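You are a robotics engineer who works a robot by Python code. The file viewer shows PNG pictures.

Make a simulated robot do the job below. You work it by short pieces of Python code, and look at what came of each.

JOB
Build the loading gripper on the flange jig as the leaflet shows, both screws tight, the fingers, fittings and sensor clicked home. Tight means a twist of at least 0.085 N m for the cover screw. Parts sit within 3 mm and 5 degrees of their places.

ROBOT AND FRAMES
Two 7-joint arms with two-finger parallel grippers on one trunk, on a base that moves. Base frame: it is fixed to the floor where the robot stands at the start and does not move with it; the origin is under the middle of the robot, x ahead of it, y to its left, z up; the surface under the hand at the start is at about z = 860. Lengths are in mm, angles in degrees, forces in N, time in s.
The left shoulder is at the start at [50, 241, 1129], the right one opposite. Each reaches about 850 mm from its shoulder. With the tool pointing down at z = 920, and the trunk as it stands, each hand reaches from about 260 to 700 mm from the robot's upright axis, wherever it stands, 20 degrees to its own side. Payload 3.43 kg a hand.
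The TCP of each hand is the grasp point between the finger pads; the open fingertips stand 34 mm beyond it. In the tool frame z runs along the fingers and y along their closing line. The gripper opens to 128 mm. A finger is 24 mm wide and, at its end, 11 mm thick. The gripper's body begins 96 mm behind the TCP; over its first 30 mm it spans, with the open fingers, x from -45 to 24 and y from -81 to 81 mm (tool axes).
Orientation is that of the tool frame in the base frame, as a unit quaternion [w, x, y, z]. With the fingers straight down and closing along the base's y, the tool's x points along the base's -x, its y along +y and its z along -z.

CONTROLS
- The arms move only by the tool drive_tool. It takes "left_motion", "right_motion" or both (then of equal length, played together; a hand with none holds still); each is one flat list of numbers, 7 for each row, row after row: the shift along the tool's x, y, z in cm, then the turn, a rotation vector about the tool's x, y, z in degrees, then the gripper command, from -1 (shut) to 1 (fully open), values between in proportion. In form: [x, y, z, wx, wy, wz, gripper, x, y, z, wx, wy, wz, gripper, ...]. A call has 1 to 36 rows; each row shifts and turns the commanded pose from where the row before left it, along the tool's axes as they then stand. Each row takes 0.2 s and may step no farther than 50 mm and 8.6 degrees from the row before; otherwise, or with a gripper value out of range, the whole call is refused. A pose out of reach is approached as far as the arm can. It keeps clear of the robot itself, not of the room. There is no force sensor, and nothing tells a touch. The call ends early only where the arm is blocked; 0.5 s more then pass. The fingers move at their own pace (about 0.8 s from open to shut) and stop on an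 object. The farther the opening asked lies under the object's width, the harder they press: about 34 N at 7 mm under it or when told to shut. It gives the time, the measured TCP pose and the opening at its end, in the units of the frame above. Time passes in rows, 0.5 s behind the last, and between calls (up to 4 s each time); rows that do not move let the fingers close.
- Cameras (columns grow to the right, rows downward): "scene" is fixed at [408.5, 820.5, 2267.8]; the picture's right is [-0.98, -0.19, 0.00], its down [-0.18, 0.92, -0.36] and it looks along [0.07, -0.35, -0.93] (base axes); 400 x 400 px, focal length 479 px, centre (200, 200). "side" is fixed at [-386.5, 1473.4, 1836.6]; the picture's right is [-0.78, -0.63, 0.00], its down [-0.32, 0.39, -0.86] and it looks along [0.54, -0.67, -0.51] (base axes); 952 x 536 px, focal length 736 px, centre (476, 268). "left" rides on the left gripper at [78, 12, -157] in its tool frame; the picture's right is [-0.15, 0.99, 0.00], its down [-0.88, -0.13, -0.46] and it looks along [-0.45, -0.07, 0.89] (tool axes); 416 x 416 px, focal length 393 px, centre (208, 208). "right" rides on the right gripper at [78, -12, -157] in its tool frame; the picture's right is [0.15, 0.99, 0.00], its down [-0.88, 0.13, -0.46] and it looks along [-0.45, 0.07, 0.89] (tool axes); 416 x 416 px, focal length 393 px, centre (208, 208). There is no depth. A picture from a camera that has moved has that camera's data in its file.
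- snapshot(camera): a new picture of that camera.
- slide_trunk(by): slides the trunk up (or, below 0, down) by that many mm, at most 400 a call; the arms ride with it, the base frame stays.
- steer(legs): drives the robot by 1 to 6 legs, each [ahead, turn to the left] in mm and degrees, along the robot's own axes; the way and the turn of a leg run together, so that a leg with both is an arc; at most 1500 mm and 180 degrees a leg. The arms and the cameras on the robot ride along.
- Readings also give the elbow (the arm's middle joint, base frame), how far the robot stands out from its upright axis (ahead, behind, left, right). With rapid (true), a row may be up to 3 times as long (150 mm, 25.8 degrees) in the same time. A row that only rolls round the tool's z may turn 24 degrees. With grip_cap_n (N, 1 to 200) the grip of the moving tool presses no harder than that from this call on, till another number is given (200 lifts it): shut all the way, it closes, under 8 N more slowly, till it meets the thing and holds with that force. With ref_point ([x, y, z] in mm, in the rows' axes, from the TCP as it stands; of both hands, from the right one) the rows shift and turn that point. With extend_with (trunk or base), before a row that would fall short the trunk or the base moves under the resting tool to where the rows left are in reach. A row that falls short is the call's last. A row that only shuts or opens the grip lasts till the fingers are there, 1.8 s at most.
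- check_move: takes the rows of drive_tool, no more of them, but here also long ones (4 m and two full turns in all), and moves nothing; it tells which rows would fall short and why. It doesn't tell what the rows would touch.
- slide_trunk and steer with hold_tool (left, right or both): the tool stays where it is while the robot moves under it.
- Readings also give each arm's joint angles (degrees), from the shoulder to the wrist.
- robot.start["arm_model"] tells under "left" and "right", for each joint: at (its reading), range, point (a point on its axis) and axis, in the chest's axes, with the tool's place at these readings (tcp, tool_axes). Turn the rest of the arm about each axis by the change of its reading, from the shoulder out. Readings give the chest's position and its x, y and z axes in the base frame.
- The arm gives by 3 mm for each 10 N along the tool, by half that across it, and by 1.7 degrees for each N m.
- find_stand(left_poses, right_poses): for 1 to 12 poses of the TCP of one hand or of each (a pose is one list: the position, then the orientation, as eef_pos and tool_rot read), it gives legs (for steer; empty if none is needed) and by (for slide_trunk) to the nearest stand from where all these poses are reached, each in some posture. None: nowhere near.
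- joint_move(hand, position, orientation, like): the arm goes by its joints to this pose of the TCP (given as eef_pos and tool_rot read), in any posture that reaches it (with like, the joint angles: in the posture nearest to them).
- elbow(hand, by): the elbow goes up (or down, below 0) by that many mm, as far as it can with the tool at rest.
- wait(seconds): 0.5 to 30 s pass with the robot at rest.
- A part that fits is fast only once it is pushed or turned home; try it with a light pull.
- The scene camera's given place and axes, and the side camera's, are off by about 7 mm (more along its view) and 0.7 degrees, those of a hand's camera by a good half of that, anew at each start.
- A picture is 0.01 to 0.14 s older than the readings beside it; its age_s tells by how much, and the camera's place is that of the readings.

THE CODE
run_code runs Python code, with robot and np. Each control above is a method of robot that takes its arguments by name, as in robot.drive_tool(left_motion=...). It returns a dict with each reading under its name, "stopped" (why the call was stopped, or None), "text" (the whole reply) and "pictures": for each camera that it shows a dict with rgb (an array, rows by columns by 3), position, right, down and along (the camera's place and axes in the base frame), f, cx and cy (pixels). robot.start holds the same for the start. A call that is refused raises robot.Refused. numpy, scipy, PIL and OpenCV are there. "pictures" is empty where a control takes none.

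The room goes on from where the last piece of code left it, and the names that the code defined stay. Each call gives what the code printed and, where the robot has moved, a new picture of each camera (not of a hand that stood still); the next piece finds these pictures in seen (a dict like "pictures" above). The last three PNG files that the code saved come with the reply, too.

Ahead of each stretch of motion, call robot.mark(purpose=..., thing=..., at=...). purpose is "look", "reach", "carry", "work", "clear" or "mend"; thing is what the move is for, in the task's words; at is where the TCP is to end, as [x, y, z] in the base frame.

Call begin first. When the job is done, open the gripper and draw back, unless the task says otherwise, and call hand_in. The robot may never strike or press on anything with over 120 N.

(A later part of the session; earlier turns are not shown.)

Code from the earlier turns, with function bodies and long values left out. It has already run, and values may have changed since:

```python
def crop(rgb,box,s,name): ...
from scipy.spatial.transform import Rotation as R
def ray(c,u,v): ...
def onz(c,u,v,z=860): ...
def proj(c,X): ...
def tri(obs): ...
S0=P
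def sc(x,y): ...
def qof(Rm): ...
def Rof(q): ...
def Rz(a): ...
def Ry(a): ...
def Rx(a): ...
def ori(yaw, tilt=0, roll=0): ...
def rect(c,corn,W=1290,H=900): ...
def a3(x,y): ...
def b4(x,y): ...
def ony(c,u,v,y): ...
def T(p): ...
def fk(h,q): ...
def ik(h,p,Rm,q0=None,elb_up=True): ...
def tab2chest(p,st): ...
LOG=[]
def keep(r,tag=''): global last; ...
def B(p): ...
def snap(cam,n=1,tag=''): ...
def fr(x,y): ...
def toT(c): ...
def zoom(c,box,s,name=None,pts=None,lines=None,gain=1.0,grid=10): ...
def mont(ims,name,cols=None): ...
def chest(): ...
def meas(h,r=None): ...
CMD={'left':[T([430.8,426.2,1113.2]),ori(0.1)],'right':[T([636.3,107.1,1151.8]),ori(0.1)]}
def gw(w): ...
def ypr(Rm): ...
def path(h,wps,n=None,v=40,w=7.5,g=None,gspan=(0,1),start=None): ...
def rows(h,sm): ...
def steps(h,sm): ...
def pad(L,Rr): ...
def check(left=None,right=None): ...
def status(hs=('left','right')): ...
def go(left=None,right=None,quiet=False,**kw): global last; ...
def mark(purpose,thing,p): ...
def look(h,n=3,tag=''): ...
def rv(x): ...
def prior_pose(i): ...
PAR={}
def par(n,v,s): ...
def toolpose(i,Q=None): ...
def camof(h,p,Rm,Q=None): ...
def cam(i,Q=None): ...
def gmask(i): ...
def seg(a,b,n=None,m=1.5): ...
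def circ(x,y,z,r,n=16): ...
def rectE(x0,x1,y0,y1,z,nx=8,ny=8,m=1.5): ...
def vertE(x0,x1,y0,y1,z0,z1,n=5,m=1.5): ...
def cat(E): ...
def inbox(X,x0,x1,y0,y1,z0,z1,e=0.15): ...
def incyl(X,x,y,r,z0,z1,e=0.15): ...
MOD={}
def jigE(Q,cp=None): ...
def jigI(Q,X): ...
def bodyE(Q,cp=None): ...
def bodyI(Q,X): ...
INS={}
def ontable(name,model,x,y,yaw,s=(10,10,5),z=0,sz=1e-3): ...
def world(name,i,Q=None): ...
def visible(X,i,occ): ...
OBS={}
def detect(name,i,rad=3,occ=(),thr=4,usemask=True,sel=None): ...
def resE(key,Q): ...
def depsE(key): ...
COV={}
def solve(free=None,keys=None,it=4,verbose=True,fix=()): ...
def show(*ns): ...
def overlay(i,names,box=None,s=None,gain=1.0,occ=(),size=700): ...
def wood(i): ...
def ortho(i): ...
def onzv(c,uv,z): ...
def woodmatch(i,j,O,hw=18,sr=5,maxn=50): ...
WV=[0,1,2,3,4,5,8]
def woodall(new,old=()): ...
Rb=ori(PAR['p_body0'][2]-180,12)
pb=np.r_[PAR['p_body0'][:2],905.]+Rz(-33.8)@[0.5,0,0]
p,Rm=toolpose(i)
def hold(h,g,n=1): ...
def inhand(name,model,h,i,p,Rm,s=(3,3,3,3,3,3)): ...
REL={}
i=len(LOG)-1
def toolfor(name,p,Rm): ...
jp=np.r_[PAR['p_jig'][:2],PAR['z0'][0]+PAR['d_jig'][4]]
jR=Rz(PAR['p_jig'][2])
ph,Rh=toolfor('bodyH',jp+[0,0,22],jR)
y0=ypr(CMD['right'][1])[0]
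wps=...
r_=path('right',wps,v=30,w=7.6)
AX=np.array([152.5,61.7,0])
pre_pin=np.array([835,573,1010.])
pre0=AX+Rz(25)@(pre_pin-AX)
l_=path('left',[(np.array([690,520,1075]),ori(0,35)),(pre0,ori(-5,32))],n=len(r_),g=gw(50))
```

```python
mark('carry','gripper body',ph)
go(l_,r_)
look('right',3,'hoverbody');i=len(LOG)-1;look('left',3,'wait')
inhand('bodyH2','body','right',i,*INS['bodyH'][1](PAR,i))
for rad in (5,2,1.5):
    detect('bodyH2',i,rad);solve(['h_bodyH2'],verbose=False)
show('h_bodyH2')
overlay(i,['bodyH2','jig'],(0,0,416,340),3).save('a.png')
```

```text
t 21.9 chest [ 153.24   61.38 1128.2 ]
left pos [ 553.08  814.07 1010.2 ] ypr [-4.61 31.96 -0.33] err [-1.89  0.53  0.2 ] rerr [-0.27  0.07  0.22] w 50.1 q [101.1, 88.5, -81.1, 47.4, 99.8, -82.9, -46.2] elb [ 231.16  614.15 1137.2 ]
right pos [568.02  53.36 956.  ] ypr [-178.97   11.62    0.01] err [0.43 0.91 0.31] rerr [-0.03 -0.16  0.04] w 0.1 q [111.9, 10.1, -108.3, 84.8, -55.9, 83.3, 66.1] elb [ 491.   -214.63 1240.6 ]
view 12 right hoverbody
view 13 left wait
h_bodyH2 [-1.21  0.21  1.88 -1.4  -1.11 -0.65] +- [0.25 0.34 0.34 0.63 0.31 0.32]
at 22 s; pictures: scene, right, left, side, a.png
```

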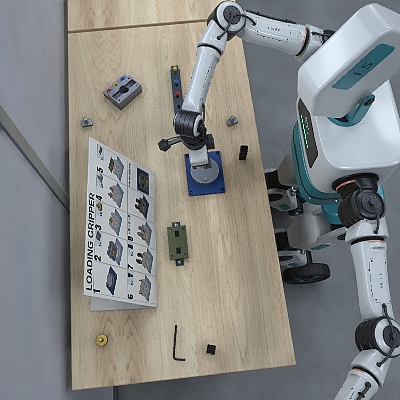

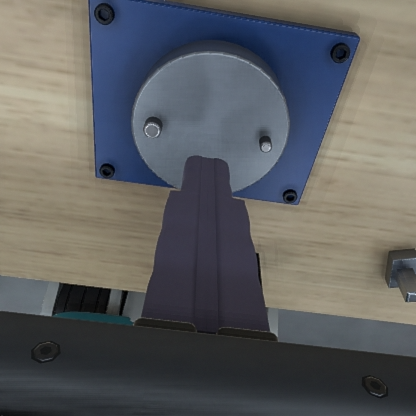

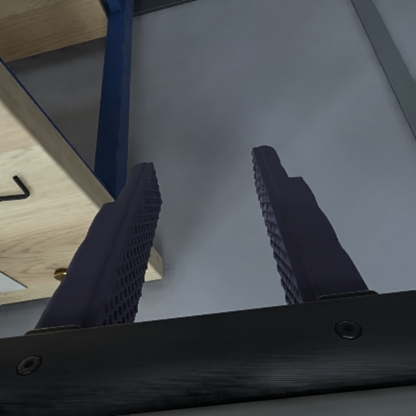

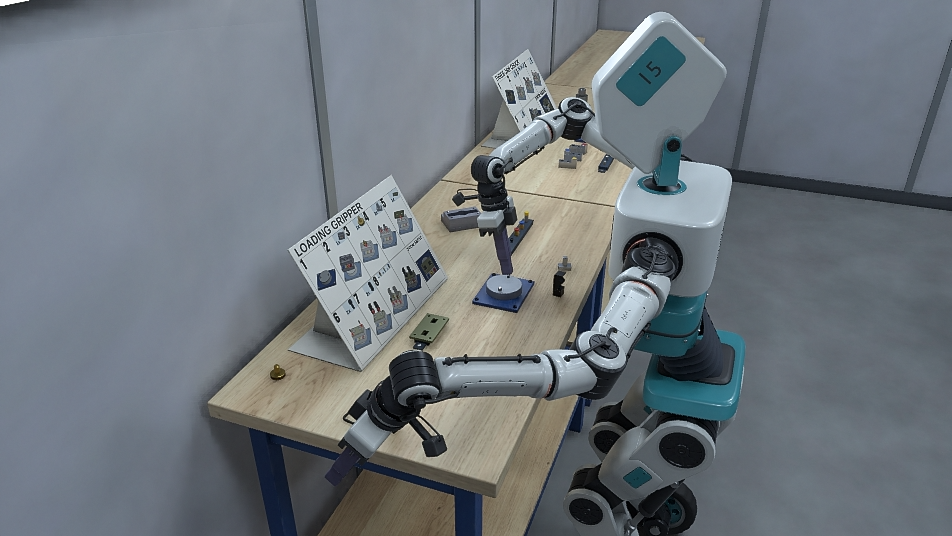

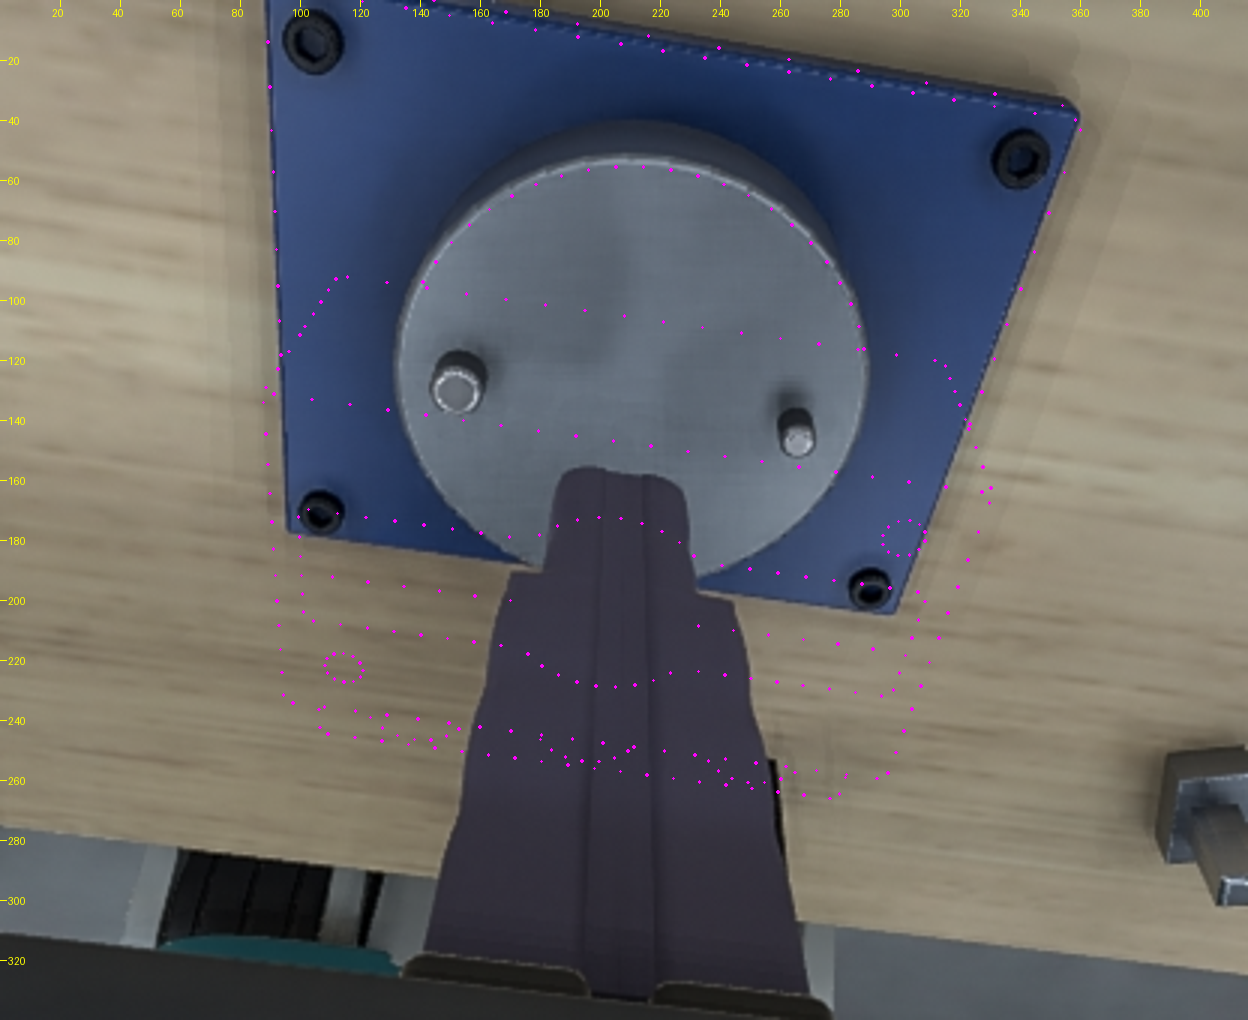

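```python
OBS.pop(('bodyH2',12));OBS.pop(('bodyH',11))
sn=toT(snap('scene',4));sd=toT(snap('side',4))
s0=toT(S0['scene']);d0=toT(S0['side'])
mont([zoom(s0,(90,65,150,120),10),zoom(sn,(90,65,150,120),10),zoom(d0,(425,190,495,240),8.5),zoom(sd,(425,190,495,240),8.5)],'a.png',2)
for rad in (3,2,1.5):
    detect('jig',12,rad);solve(verbose=False)
WV+=[10,12];woodall([10,12],WV);solve()
show('he_left','he_right','z0','d_jig','p_jig','p_body0','v12')
overlay(12,['jig']).save('b.png')
```

```text
{('jig', 1): (154, 0.12), ('jig', 2): (46, 0.14), ('jig', 4): (90, 0.14), ('jig', 5): (57, 0.29), ('body0', 8): (256, 0.1), ('body0', 4): (94, 0.1), ('body0', 10): (235, 0.11), ('jig', 12): (119, 0.15), ('w', 0, 4): (18, 0.04), ('w', 1, 2): (20, 0.09), ('w', 1, 3): (6, 0.06), ('w', 1, 4): (18, 0.08), ('w', 1, 5): (24, 0.07), ('w', 2, 4): (46, 0.04), ('w', 2, 5): (44, 0.08), ('w', 3, 5): (62, 0.06), ('w', 4, 8): (14, 0.08), ('w', 8, 10): (6, 0.4), ('w', 1, 12): (20, 0.1)}
he_left [-0.47  0.17 -1.4  -0.26  0.33 -0.11] +- [0.72 0.63 1.58 0.07 0.07 0.07]
he_right [ 1.94  2.36  2.23  0.12 -0.28 -0.08] +- [0.47 0.36 1.54 0.05 0.06 0.06]
z0 [859.82] +- [1.58]
d_jig [57.65 71.84  9.32 44.32 28.99] +- [0.08 0.1  0.14 0.06 0.15]
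p_jig [569.96  52.76   1.04   0.  ] +- [0.31 0.29 0.08 0.  ]
p_body0 [ 826.83 -269.91  146.31    0.  ] +- [0.46 0.45 0.09 0.  ]
v12 [-0.07 -0.06  0.27 -0.03  0.01  0.03] +- [0.47 0.48 0.32 0.05 0.05 0.04]
at 22 s; pictures: a.png, b.png
```

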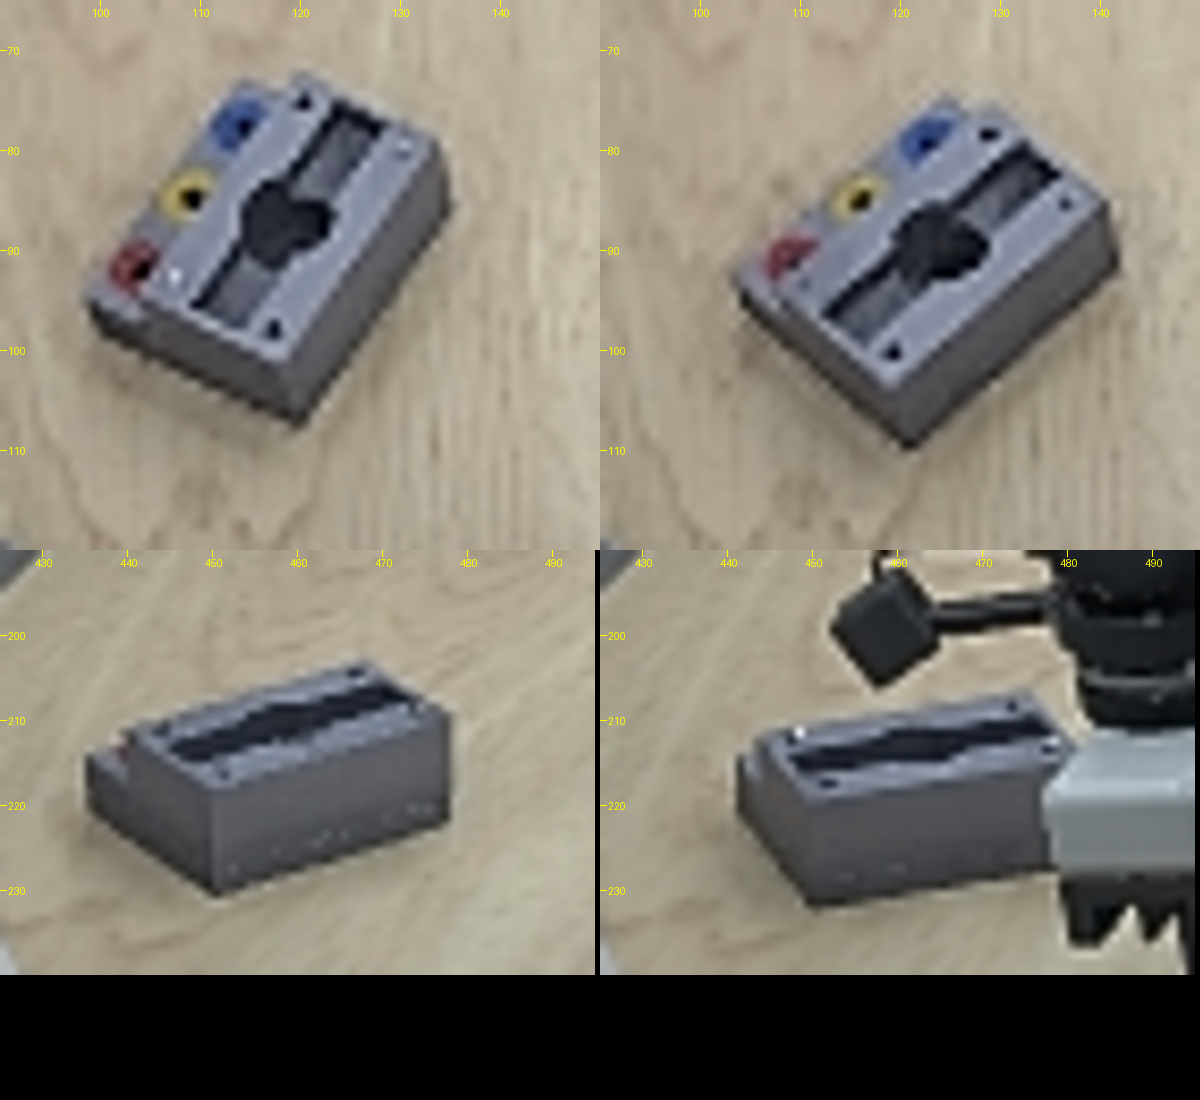

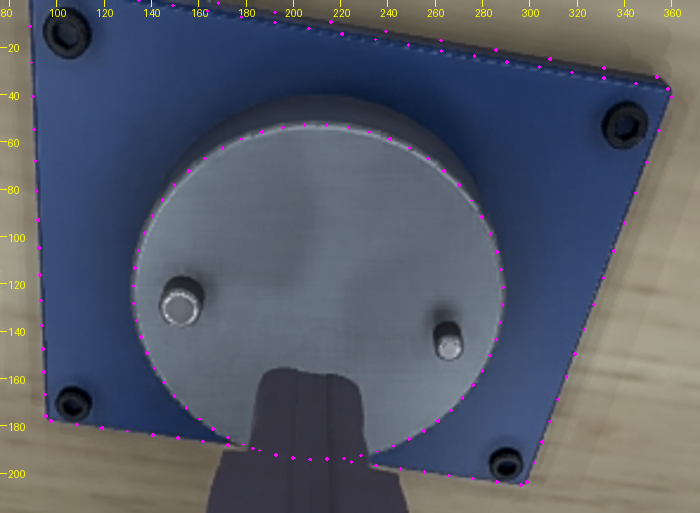

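```python
def f(c,a,b):
    A,Bq=onz(c,*a,901),onz(c,*b,901);d=Bq-A;return (A+Bq)/2,np.degrees(np.arctan2(d[1],d[0]))
m0,a0=f(s0,(120.3,75.3),(117.3,97.8));m1,a1=f(sn,(128.8,78.3),(119.2,100.2))
nb=PAR['p_body0'][:2]+(m1-m0)[:2];ny=PAR['p_body0'][2]+a1-a0;print(nb,ny)
def tcam(i):
    c=camof(LOG[i]['hand'],np.zeros(3),np.eye(3));c['rgb']=LOG[i]['rgb'];return c
mont([zoom(LOG[8],(0,125,100,225),5,gain=1.8),zoom(LOG[8],(310,160,410,260),5,gain=1.8),zoom(LOG[12],(155,140,255,240),5,gain=1.8),zoom(LOG[11],(0,125,100,225),5,gain=1.8),zoom(LOG[11],(300,160,400,260),5,gain=1.8),zoom(LOG[13],(100,140,310,350),2.38,gain=1.8)],'a.png',3)
c=tcam(8)
for u,v,y in((77.8,139.6,-64),(78,183,-64),(332.5,176,64),(320.5,214.5,64)): print(ony(c,u,v,y))
```

```text
[ 809.87 -257.37] 131.76051295475554
[ 13.08 -64.    31.23]
[-10.2  -64.    31.21]
[12.88 64.   31.09]
[-9.41 64.   30.78]
at 22 s; pictures: a.png
```

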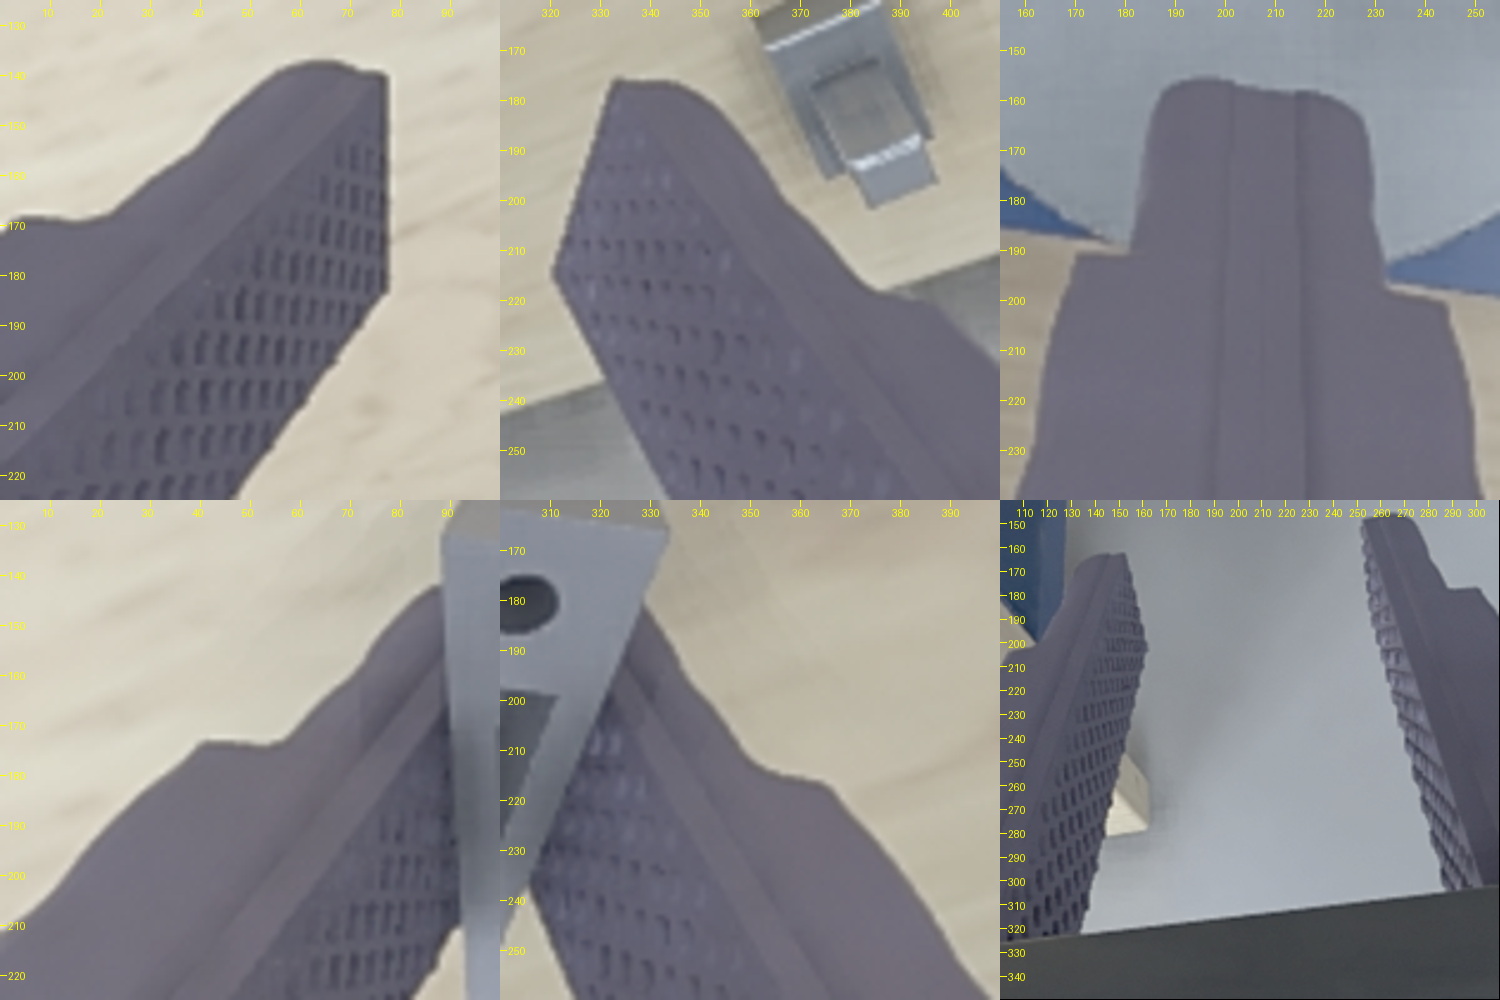

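```python
ontable('body1','body',nb[0],nb[1],ny)
Rb=ori(ny-180,8);pb=np.r_[nb,899.5]
pre=pb-Rb[:,2]*75
wps=[(np.array([600,15,990]),ori(-160,12)),(np.array([720,-140,1000]),ori(-100,10)),(pre,Rb)]
r_=path('right',wps,v=38,w=7.8,g=1,gspan=(.2,.7))
check(None,r_)
mark('mend','gripper body',pre)
go(None,r_)
look('right',3,'prebody1');i=len(LOG)-1
for rad in (8,4,2,1.5):
    detect('body1',i,rad);solve(['p_body1'],verbose=False)
WV+=[i];woodall([i],WV);solve(verbose=False)
show('p_body1','he_right','z0')
overlay(i,['body1']).save('a.png')
```

```text
right (20, np.float64(24.4), np.float64(7.1))
every row is in reach
t 26.2 chest [ 153.37   61.44 1128.2 ]
right pos [ 803.2  -249.33  972.7 ] ypr [-48.29   7.92   0.19] err [ 0.29  0.26 -1.07] rerr [ 0.19 -0.09 -0.02] w 128.0 q [102.2, 24.5, -103.0, 41.5, -83.8, 89.6, -115.8] elb [ 487.58 -292.54 1185.3 ]
view 14 right prebody1
p_body1 [ 809.7  -258.21  131.84    0.  ] +- [0.42 0.42 0.09 0.  ]
he_right [ 1.7   2.4   2.01  0.13 -0.23 -0.07] +- [0.45 0.35 1.53 0.04 0.06 0.06]
z0 [859.82] +- [1.57]
at 26 s; pictures: scene, right, side, a.png
```

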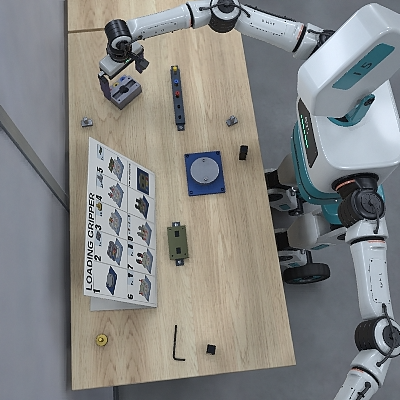

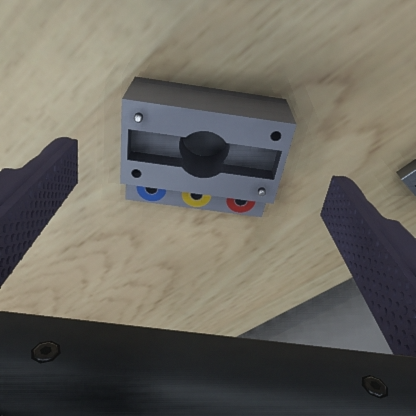

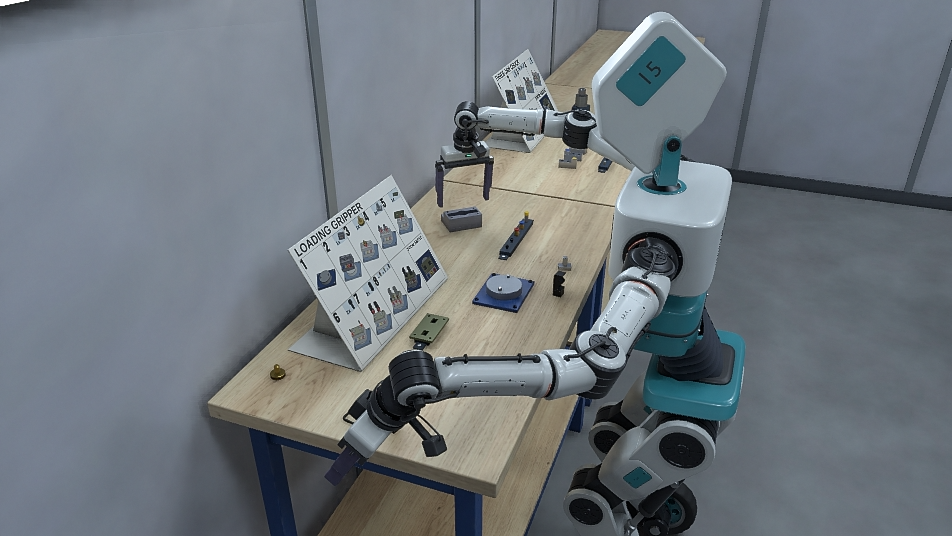

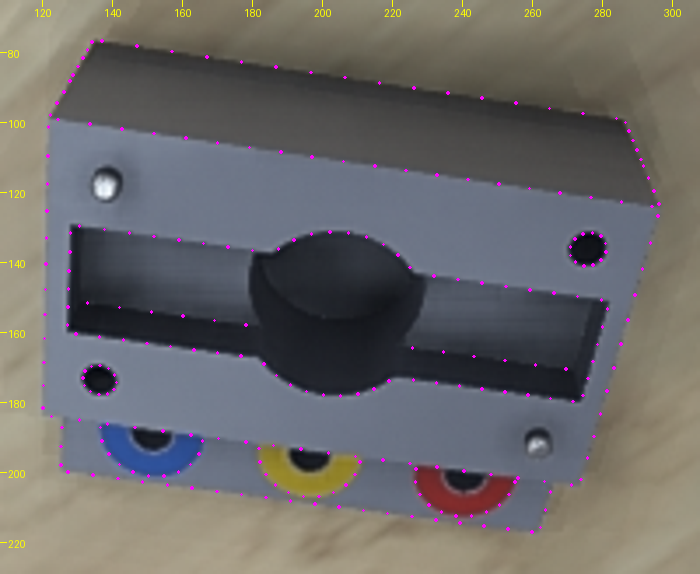

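```python
yb=PAR['p_body1'][2]-180;Rb=ori(yb,8);pb=np.r_[PAR['p_body1'][:2],900.]+Rz(yb)@[6,0,0]
mark('mend','gripper body',pb)
go(None,path('right',[(pb,Rb)],v=25))
go(None,hold('right',-1,3))
look('right',2,'gripbody1');i=len(LOG)-1
def fitheld(name,model,h,i,p,Rm,rads=(5,2,1.5),s=(3,3,3,3,3,3),**kw):
    inhand(name,model,h,i,p,Rm,s)
    for rad in rads:
        n=detect(name,i,rad,**kw);solve(['h_'+name],keys=[(name,i)],verbose=False)
    print(name,n,'res',np.median(np.abs(resE((name,i),PAR)))*.5,'d',PAR['h_'+name],'sd',COV['h_'+name],'rel',REL[name]()[0])
    OBS.pop((name,i))
fitheld('bH','body','right',i,*INS['body1'][1](PAR,i))
go(None,path('right',[(pb+[0,0,12],Rb)],n=4))
look('right',2,'liftbody1');i=len(LOG)-1
fitheld('bH2','body','right',i,*INS['bH'][1](PAR,i),rads=(8,4,2,1.5))
overlay(i,['bH2'],(0,40,416,340),2.5).save('a.png')
```

```text
t 27.5 chest [ 153.24   61.38 1128.2 ]
right pos [ 813.  -263.1  899.6] ypr [-48.18   7.92   0.19] err [-0.7  -0.41 -0.4 ] rerr [ 0.18 -0.09  0.01] w 128.0 q [94.6, 23.7, -103.4, 37.3, -85.2, 82.5, -118.2] elb [ 496.53 -287.53 1147.6 ]
t 28.9 chest [ 153.15   61.41 1128.2 ]
right pos [ 814.2  -262.94  899.8 ] ypr [-48.18   7.92   0.19] err [ 0.5  -0.26 -0.2 ] rerr [ 0.18 -0.09  0.01] w 99.7 q [94.6, 23.7, -103.4, 37.1, -85.2, 82.4, -118.4] elb [ 495.99 -286.22 1150.7 ]
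view 15 right gripbody1
bH 229 res 0.10904136894105204 d [ 0.57 -0.27 -1.02 -0.02  0.04 -0.01] sd [0.05 0.05 0.08 0.1  0.05 0.05] rel [13.14  0.03 38.07]
t 30.2 chest [ 153.92   61.9  1129.5 ]
right pos [ 814.69 -263.4   911.7 ] ypr [-48.18   7.92   0.19] err [ 0.98 -0.72 -0.3 ] rerr [ 0.18 -0.09  0.01] w 99.7 q [95.8, 23.4, -103.2, 36.7, -85.1, 83.7, -118.7] elb [ 493.45 -283.25 1152.7 ]
view 16 right liftbody1
bH2 221 res 0.10077981416762902 d [-0.03  0.01  0.03  0.   -0.02  0.01] sd [0.06 0.05 0.09 0.1  0.06 0.05] rel [13.11  0.04 38.1 ]
at 30 s; pictures: scene, right, side, a.png
```

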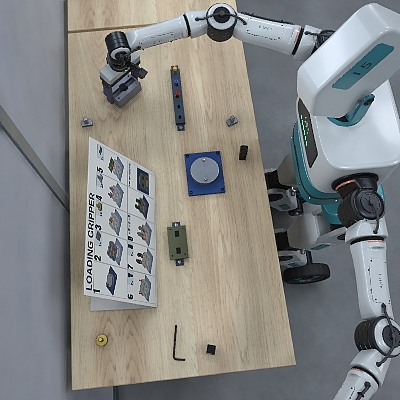

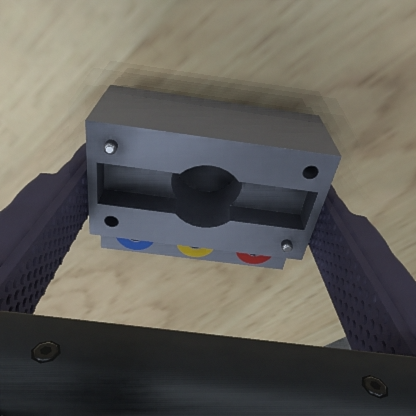

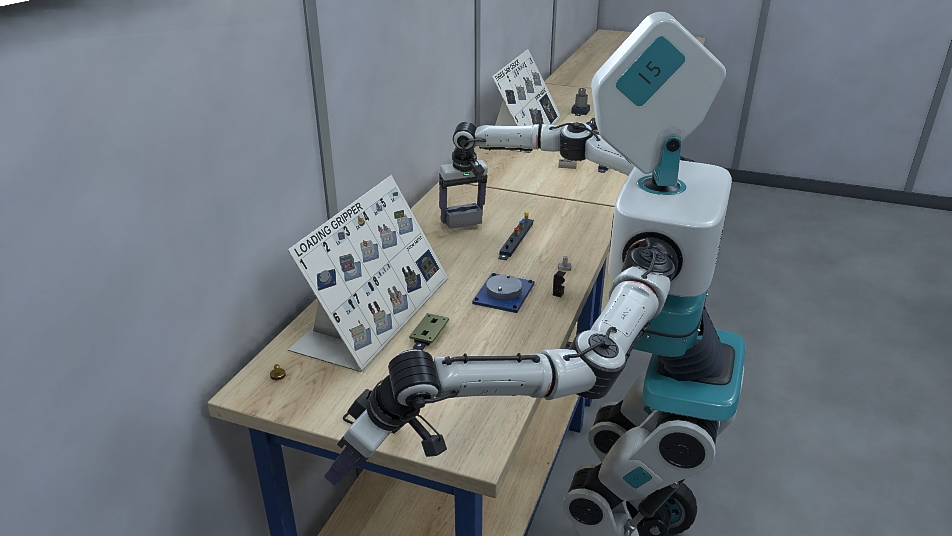

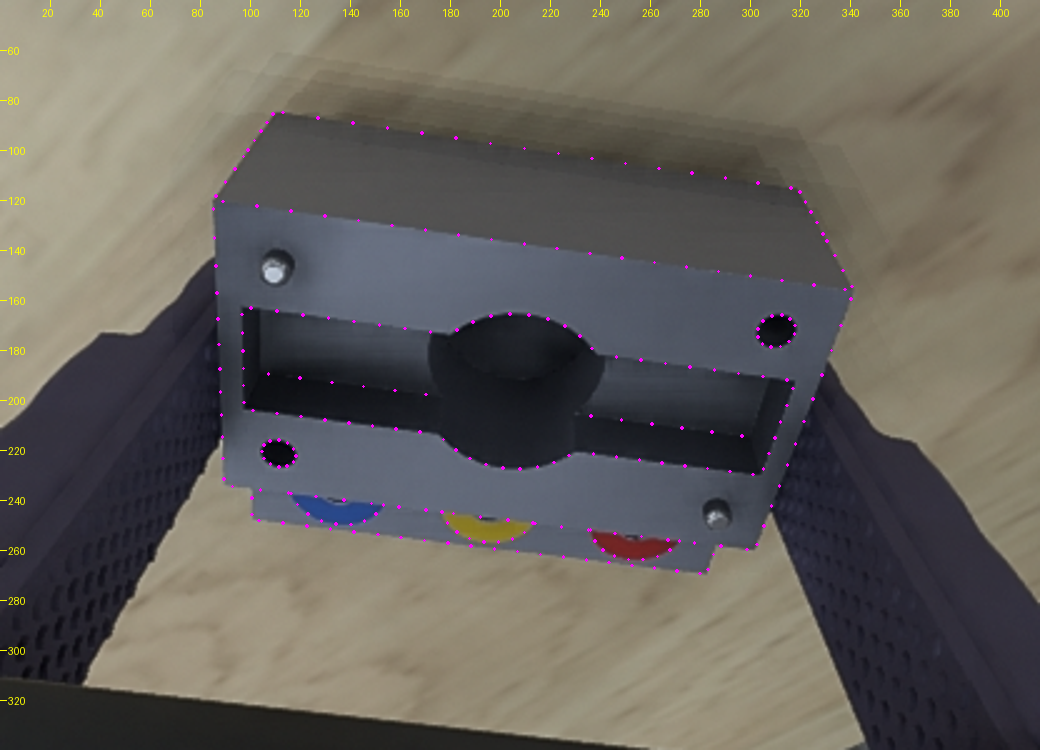

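```python
for n,obs in dict(thick=[(1,250.5,225.3),(4,388.3,44.7),(5,17.6,165),(12,152.3,130)],thin=[(1,198.2,246.4),(4,324,35.7),(12,265.7,146.3)]).items():
    X,e=tri([(cam(i),u,v) for i,u,v in obs]);print(n,Rz(-PAR['p_jig'][2])@(X-np.r_[PAR['p_jig'][:2],PAR['z0'][0]]),e)
jp=np.r_[PAR['p_jig'][:2],PAR['z0'][0]+PAR['d_jig'][4]];jR=Rz(PAR['p_jig'][2])
ph,Rh=toolfor('bH2',jp+[0,0,14],jR);print(ph,ypr(Rh))
wps=[(np.array([800,-245,932]),ori(yb-12,8)),(np.array([705,-115,950]),ori(-115,8)),(np.array([595,20,955]),ori(-168,8)),(ph,Rh)]
r_=path('right',wps,v=25,w=7)
check(None,r_)
mark('carry','gripper body',ph)
go(None,r_)
look('right',3,'hoverbody');i=len(LOG)-1
fitheld('bH3','body','right',i,*INS['bH2'][1](PAR,i))
overlay(i,['bH3','jig'],(0,0,416,340),3).save('a.png')
```

```text
thick [-0.14 31.89 35.94] [[-0.0, -0.3], [0.2, 0.5], [-0.2, -0.1], [0.4, 0.0]]
thin [ -0.38 -31.95  35.07] [[0.0, 0.1], [-0.1, -0.2], [-0.2, -0.1]]
[562.2   52.75 942.42] [-179.06    8.01    0.2 ]
right (22, np.float64(22.3), np.float64(6.5))
every row is in reach
t 35.0 chest [ 153.74   60.6  1127.3 ]
right pos [563.84  53.38 941.5 ] ypr [-179.01    8.03    0.12] err [ 1.64  0.63 -0.92] rerr [0.07 0.03 0.04] w 99.7 q [109.8, 11.9, -105.8, 90.2, -62.8, 81.6, 71.6] elb [ 496.83 -223.95 1225.1 ]
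view 17 right hoverbody
bH3 232 res 0.0955098573658858 d [ 0.15 -0.02 -0.11  0.02  0.04 -0.01] sd [0.06 0.05 0.09 0.1  0.05 0.05] rel [13.26  0.02 37.99]
at 35 s; pictures: scene, right, side, a.png
```

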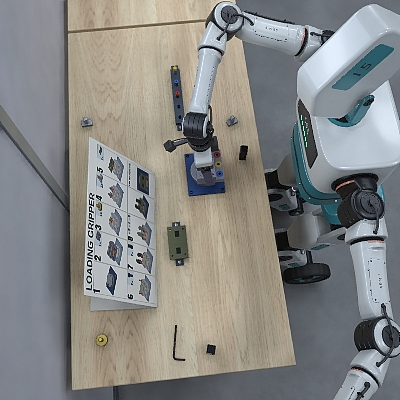

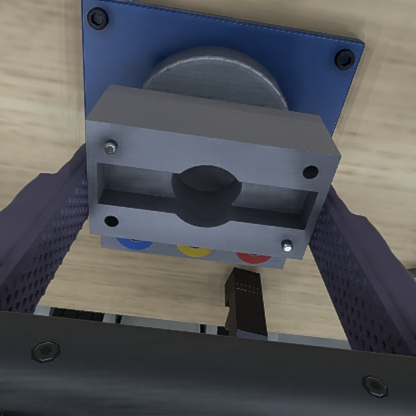

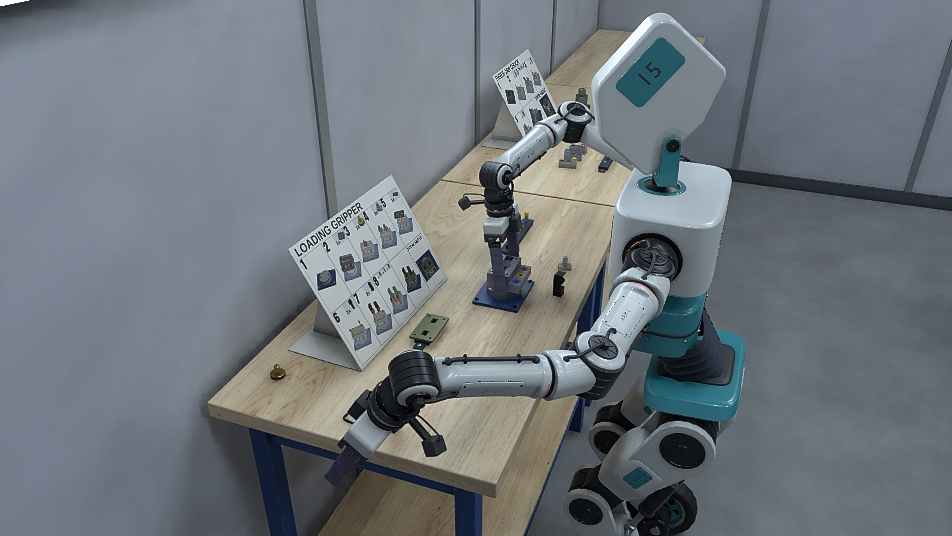

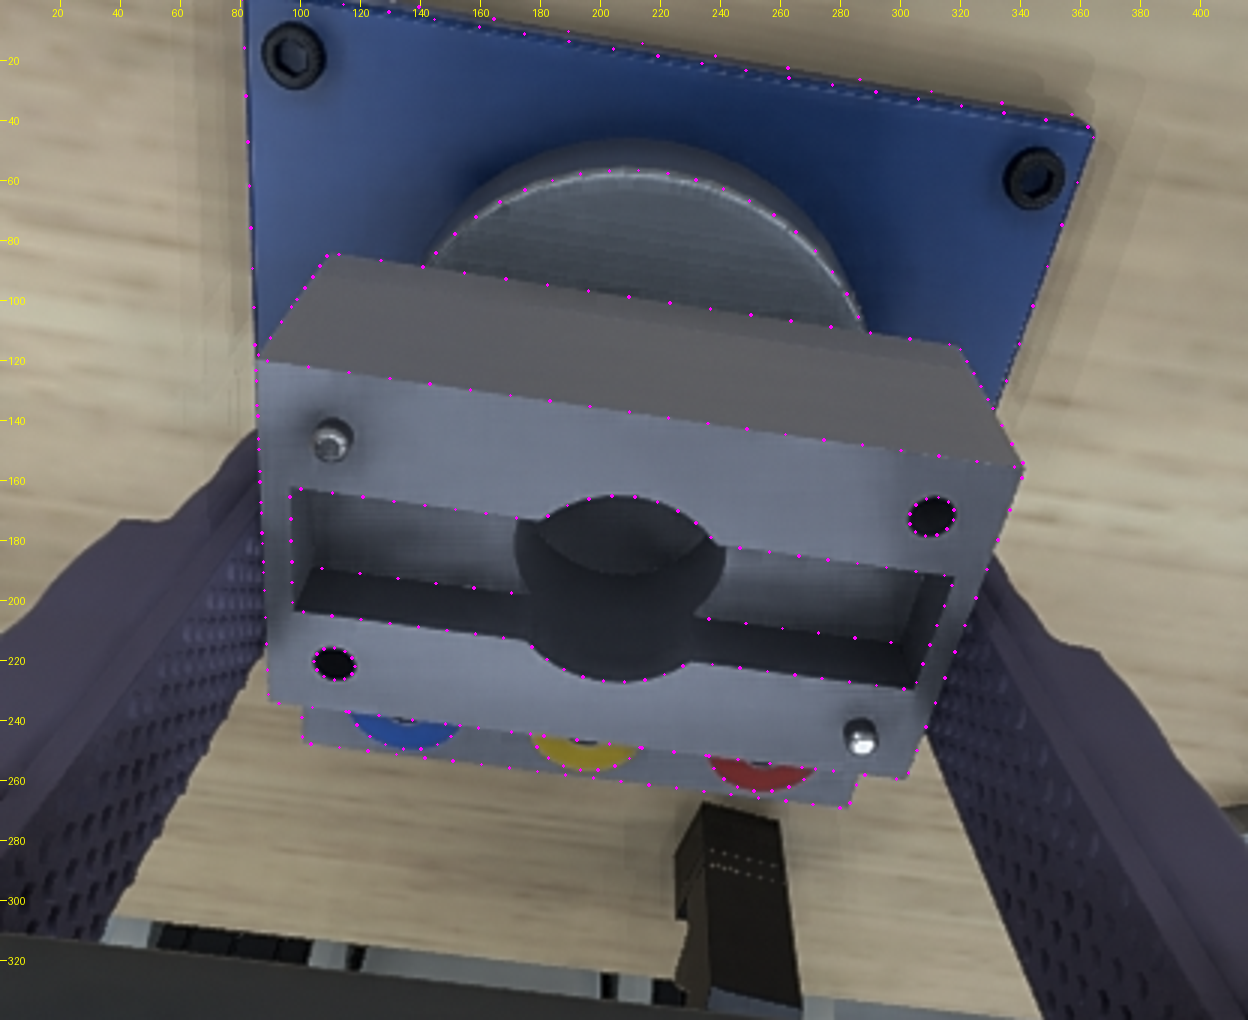

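```python
def refit(i,names,occ=(),rads=(3,2,1.5)):
    for rad in rads:
        for n in names: detect(n,i,rad,occ=[o for o in list(names)+list(occ) if o!=n])
        solve(['v%d'%i],verbose=False)
    p,Rm=toolpose(i)
    print('view',i,{n:(len(OBS[(n,i)][0]),round(float(np.median(np.abs(resE((n,i),PAR)))*.5),2)) for n in names if (n,i) in OBS},'dv',PAR['v%d'%i],'sd',COV['v%d'%i][:3],'tool-cmd',p-LOG[i]['cmd'][0])
def posediff(name,i,p,Rm):
    a,b=INS[name][1](PAR,i);d=Rm.T@(a-p);r=R.from_matrix(Rm.T@b).as_rotvec(degrees=True);print(name,'offset',d,'rot',r);return a,b
refit(17,['jig'],['bH3']);WV+=[17];woodall([17],WV);solve(verbose=False)
show('p_jig','he_right','z0','d_jig')
jp=np.r_[PAR['p_jig'][:2],PAR['z0'][0]+PAR['d_jig'][4]];jR=Rz(PAR['p_jig'][2])
fitheld('bH3','body','right',17,*INS['bH3'][1](PAR,17),rads=(2,1.5))
a,b=posediff('bH3',17,jp,jR);print(toolpose(17)[0]-CMD['right'][0])
```

```text
view 17 {'jig': (65, 0.18)} dv [-0.32 -0.07 -0.44  0.03  0.    0.05] sd [0.08 0.1  0.18] tool-cmd [-0.24  0.13 -1.08]
p_jig [569.91  52.71   1.01   0.  ] +- [0.26 0.24 0.07 0.  ]
he_right [ 1.51  2.43  1.82  0.14 -0.21 -0.09] +- [0.4  0.31 1.51 0.04 0.05 0.06]
z0 [860.12] +- [1.55]
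d_jig [57.68 71.89  9.27 44.34 29.  ] +- [0.08 0.1  0.13 0.06 0.15]
bH3 232 res 0.09298872873150135 d [-0.1   0.03 -0.24  0.    0.   -0.02] sd [0.06 0.05 0.09 0.1  0.05 0.05] rel [13.16  0.05 37.75]
bH3 offset [ 0.    0.21 13.01] rot [ 0.1  -0.15  0.22]
[-0.14  0.14 -1.09]
at 35 s; pictures: none, as the robot has not moved
```

```python
def corrected(h,name,i,p,Rm):
    """commanded pose that brings the held part from where view i shows it to (p,Rm)"""
    a,b=INS[name][1](PAR,i);dR=Rm@b.T;cp,cR=LOG[i]['cmd']
    return np.asarray(p,float)+dR@(cp-a),dR@cR
p1,R1=corrected('right','bH3',17,jp+[0,0,7],jR)
mark('carry','gripper body',p1-[0,0,8])
go(None,path('right',[(p1,R1),(p1-[0,0,8],R1)],n=6))
look('right',3,'setbody');i=len(LOG)-1
fitheld('bH4','body','right',i,*INS['bH3'][1](PAR,i),rads=(4,2,1.5))
refit(i,['jig'],['bH4'],rads=(5,3,2,1.5));posediff('bH4',i,jp,jR)
overlay(i,['bH4','jig'],(0,0,416,340),3).save('a.png')
```

```text
t 36.3 chest [ 153.42   60.59 1127.4 ]
right pos [563.21  53.36 930.6 ] ypr [-178.9     8.03    0.11] err [0.91 0.72 2.17] rerr [ 0.18 -0.12  0.37] w 99.7 q [108.7, 11.8, -106.5, 90.5, -63.7, 80.5, 71.6] elb [ 498.05 -224.42 1221.2 ]
view 18 right setbody
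bH4 230 res 0.09942069067312574 d [ 0.01  0.   -0.02 -0.    0.01  0.01] sd [0.06 0.05 0.09 0.1  0.06 0.05] rel [13.17  0.05 37.73]
view 18 {'jig': (64, 0.17)} dv [ 0.09 -0.05 -0.17  0.01 -0.01  0.  ] sd [0.07 0.09 0.17] tool-cmd [-0.33  0.11  1.49]
bH4 offset [-0.11  0.09  1.62] rot [ 0.15 -0.1   0.12]
at 36 s; pictures: scene, right, side, a.png
```

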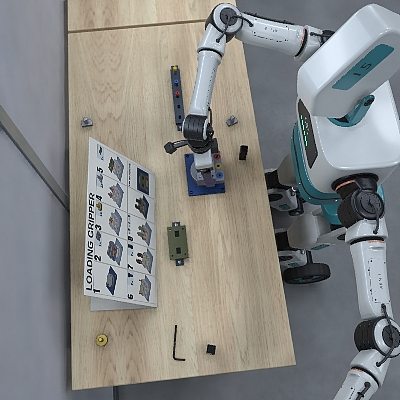

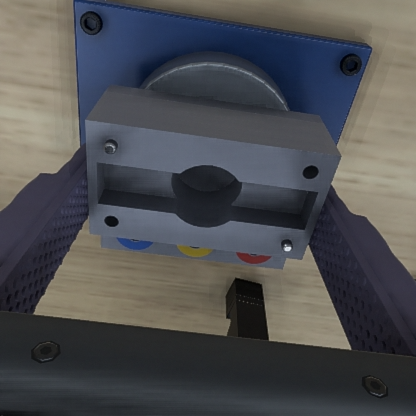

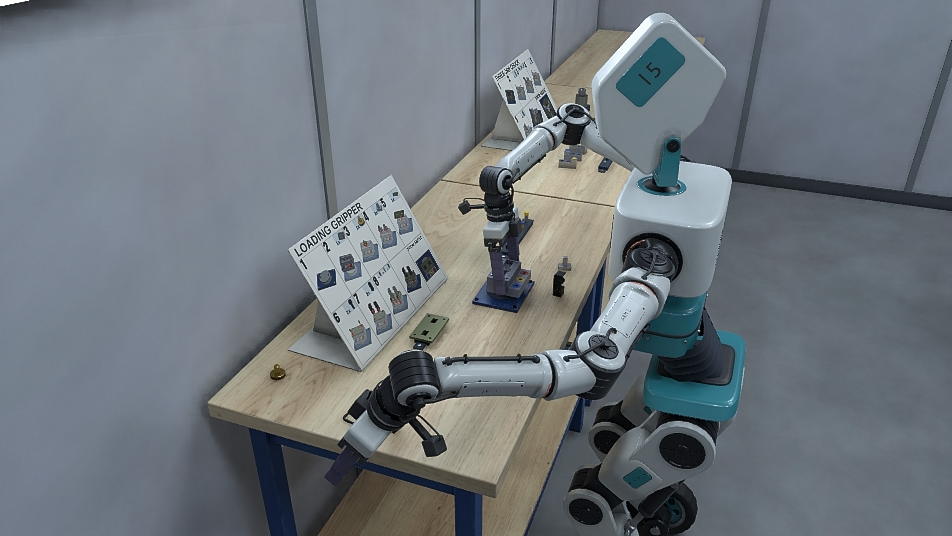

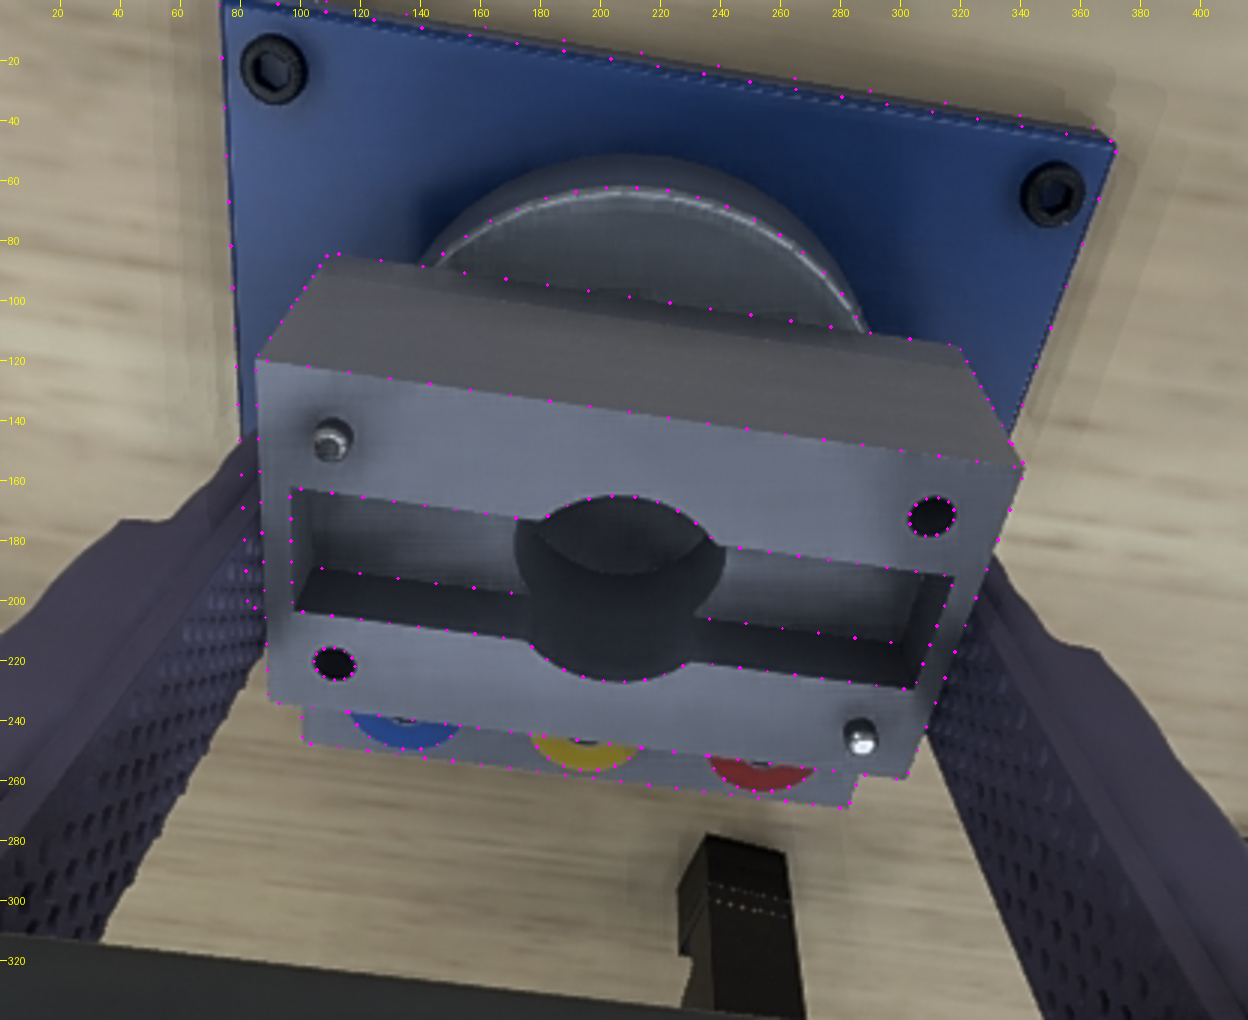

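```python
mark('clear','gripper body',CMD['right'][0])
go(None,[(CMD['right'][0]+[0,0,1.5],CMD['right'][1],gw(112)),(CMD['right'][0]+[0,0,2],CMD['right'][1],1.0)])
look('right',3,'bodyfree');i=len(LOG)-1
ontable('bodyJ','body',jp[0],jp[1],PAR['p_jig'][2],z=30.5,sz=2)
refit(i,['jig'],['bodyJ'])
for rad in (4,2,1.5):
    detect('bodyJ',i,rad);solve(['p_bodyJ'],verbose=False)
show('p_bodyJ','p_jig')
par('d_jaw',[16,9.7,11,6,6,33],[2,1,2,1,1,3])
def jawE(Q,cp=None):
    a,b,t,c,d,H=Q['d_jaw']
    return cat(rectE(-a,a,-b,b,t,8,6)+rectE(-a,a,-b,b,0,8,6)+vertE(-a,a,-b,b,0,t,3)+rectE(-c,c,-d,d,H,4,4)+vertE(-c,c,-d,d,t,H,6))
def jawI(Q,X):
    a,b,t,c,d,H=Q['d_jaw'];return inbox(X,-a,a,-b,b,-3,t)|inbox(X,-c,c,-d,d,0,H)
MOD['jaw']=(jawE,jawI,['d_jaw'])
c8=cam(8);A,Bq=onz(c8,360,163.3,860),onz(c8,382.3,153.8,860);print(A,Bq,np.degrees(np.arctan2(*(Bq-A)[[1,0]])),np.linalg.norm(Bq-A))
c0=cam(0);A2,B2,C2=onz(c0,341,93.5,871),onz(c0,358,86,871),onz(c0,351.5,121,871);print(A2,B2,C2,(B2+C2)/2,np.degrees(np.arctan2(*(C2-A2)[[1,0]])),np.linalg.norm(C2-A2))
yj=np.degrees(np.arctan2(*(Bq-A)[[1,0]]))-90;m=(A+Bq)/2+Rz(yj)@[16,0,0]
ontable('jaw1','jaw',m[0],m[1],yj);m=(B2+C2)/2;ontable('jaw2','jaw',m[0],m[1],np.degrees(np.arctan2(*(C2-A2)[[1,0]])))
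for rad in (3,2,1.5):
    for n,k in (('jaw1',4),('jaw1',8),('jaw2',0),('jaw2',12)): detect(n,k,rad)
    solve(['p_jaw1','p_jaw2','d_jaw'],verbose=False)
show('p_jaw1','p_jaw2','d_jaw')
mont([overlay(k,[n],size=500) for n,k in (('jaw1',4),('jaw1',8),('jaw2',0),('jaw2',12))],'a.png',2)
```

```text
t 37.2 chest [ 153.32   60.62 1127.3 ]
right pos [563.15  53.49 930.6 ] ypr [-179.71    8.03    0.17] err [0.84 0.85 0.17] rerr [ 0.12 -0.12 -0.44] w 127.8 q [108.7, 11.9, -106.5, 90.5, -63.6, 80.5, 72.1] elb [ 498.05 -224.42 1221.2 ]
view 19 right bodyfree
view 19 {'jig': (69, 0.19)} dv [-0.03  0.27 -0.2   0.01  0.01 -0.01] sd [0.07 0.09 0.16] tool-cmd [-0.3   0.33 -0.65]
p_bodyJ [569.67  52.79   0.71  30.48] +- [0.05 0.03 0.04 0.07]
p_jig [569.91  52.71   1.01   0.  ] +- [0.26 0.24 0.07 0.  ]
[ 925.89 -172.2   860.  ] [ 924.35 -152.33  860.  ] 94.415550730479 19.930676887971902
[ 450.04 -138.72  871.  ] [ 444.8  -120.73  871.  ] [ 482.2  -127.03  871.  ] [ 463.5  -123.88  871.  ] 19.97544354034031 34.217986492279856
p_jaw1 [ 941.37 -160.83    5.29    0.  ] +- [0.14 0.06 0.31 0.  ]
p_jaw2 [ 462.98 -124.03   19.57    0.  ] +- [0.1  0.08 0.39 0.  ]
d_jaw [16.46  9.88 11.82  5.73  6.03 34.72] +- [0.1  0.05 0.16 0.13 0.07 0.17]
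at 37 s; pictures: scene, right, side, a.png
```

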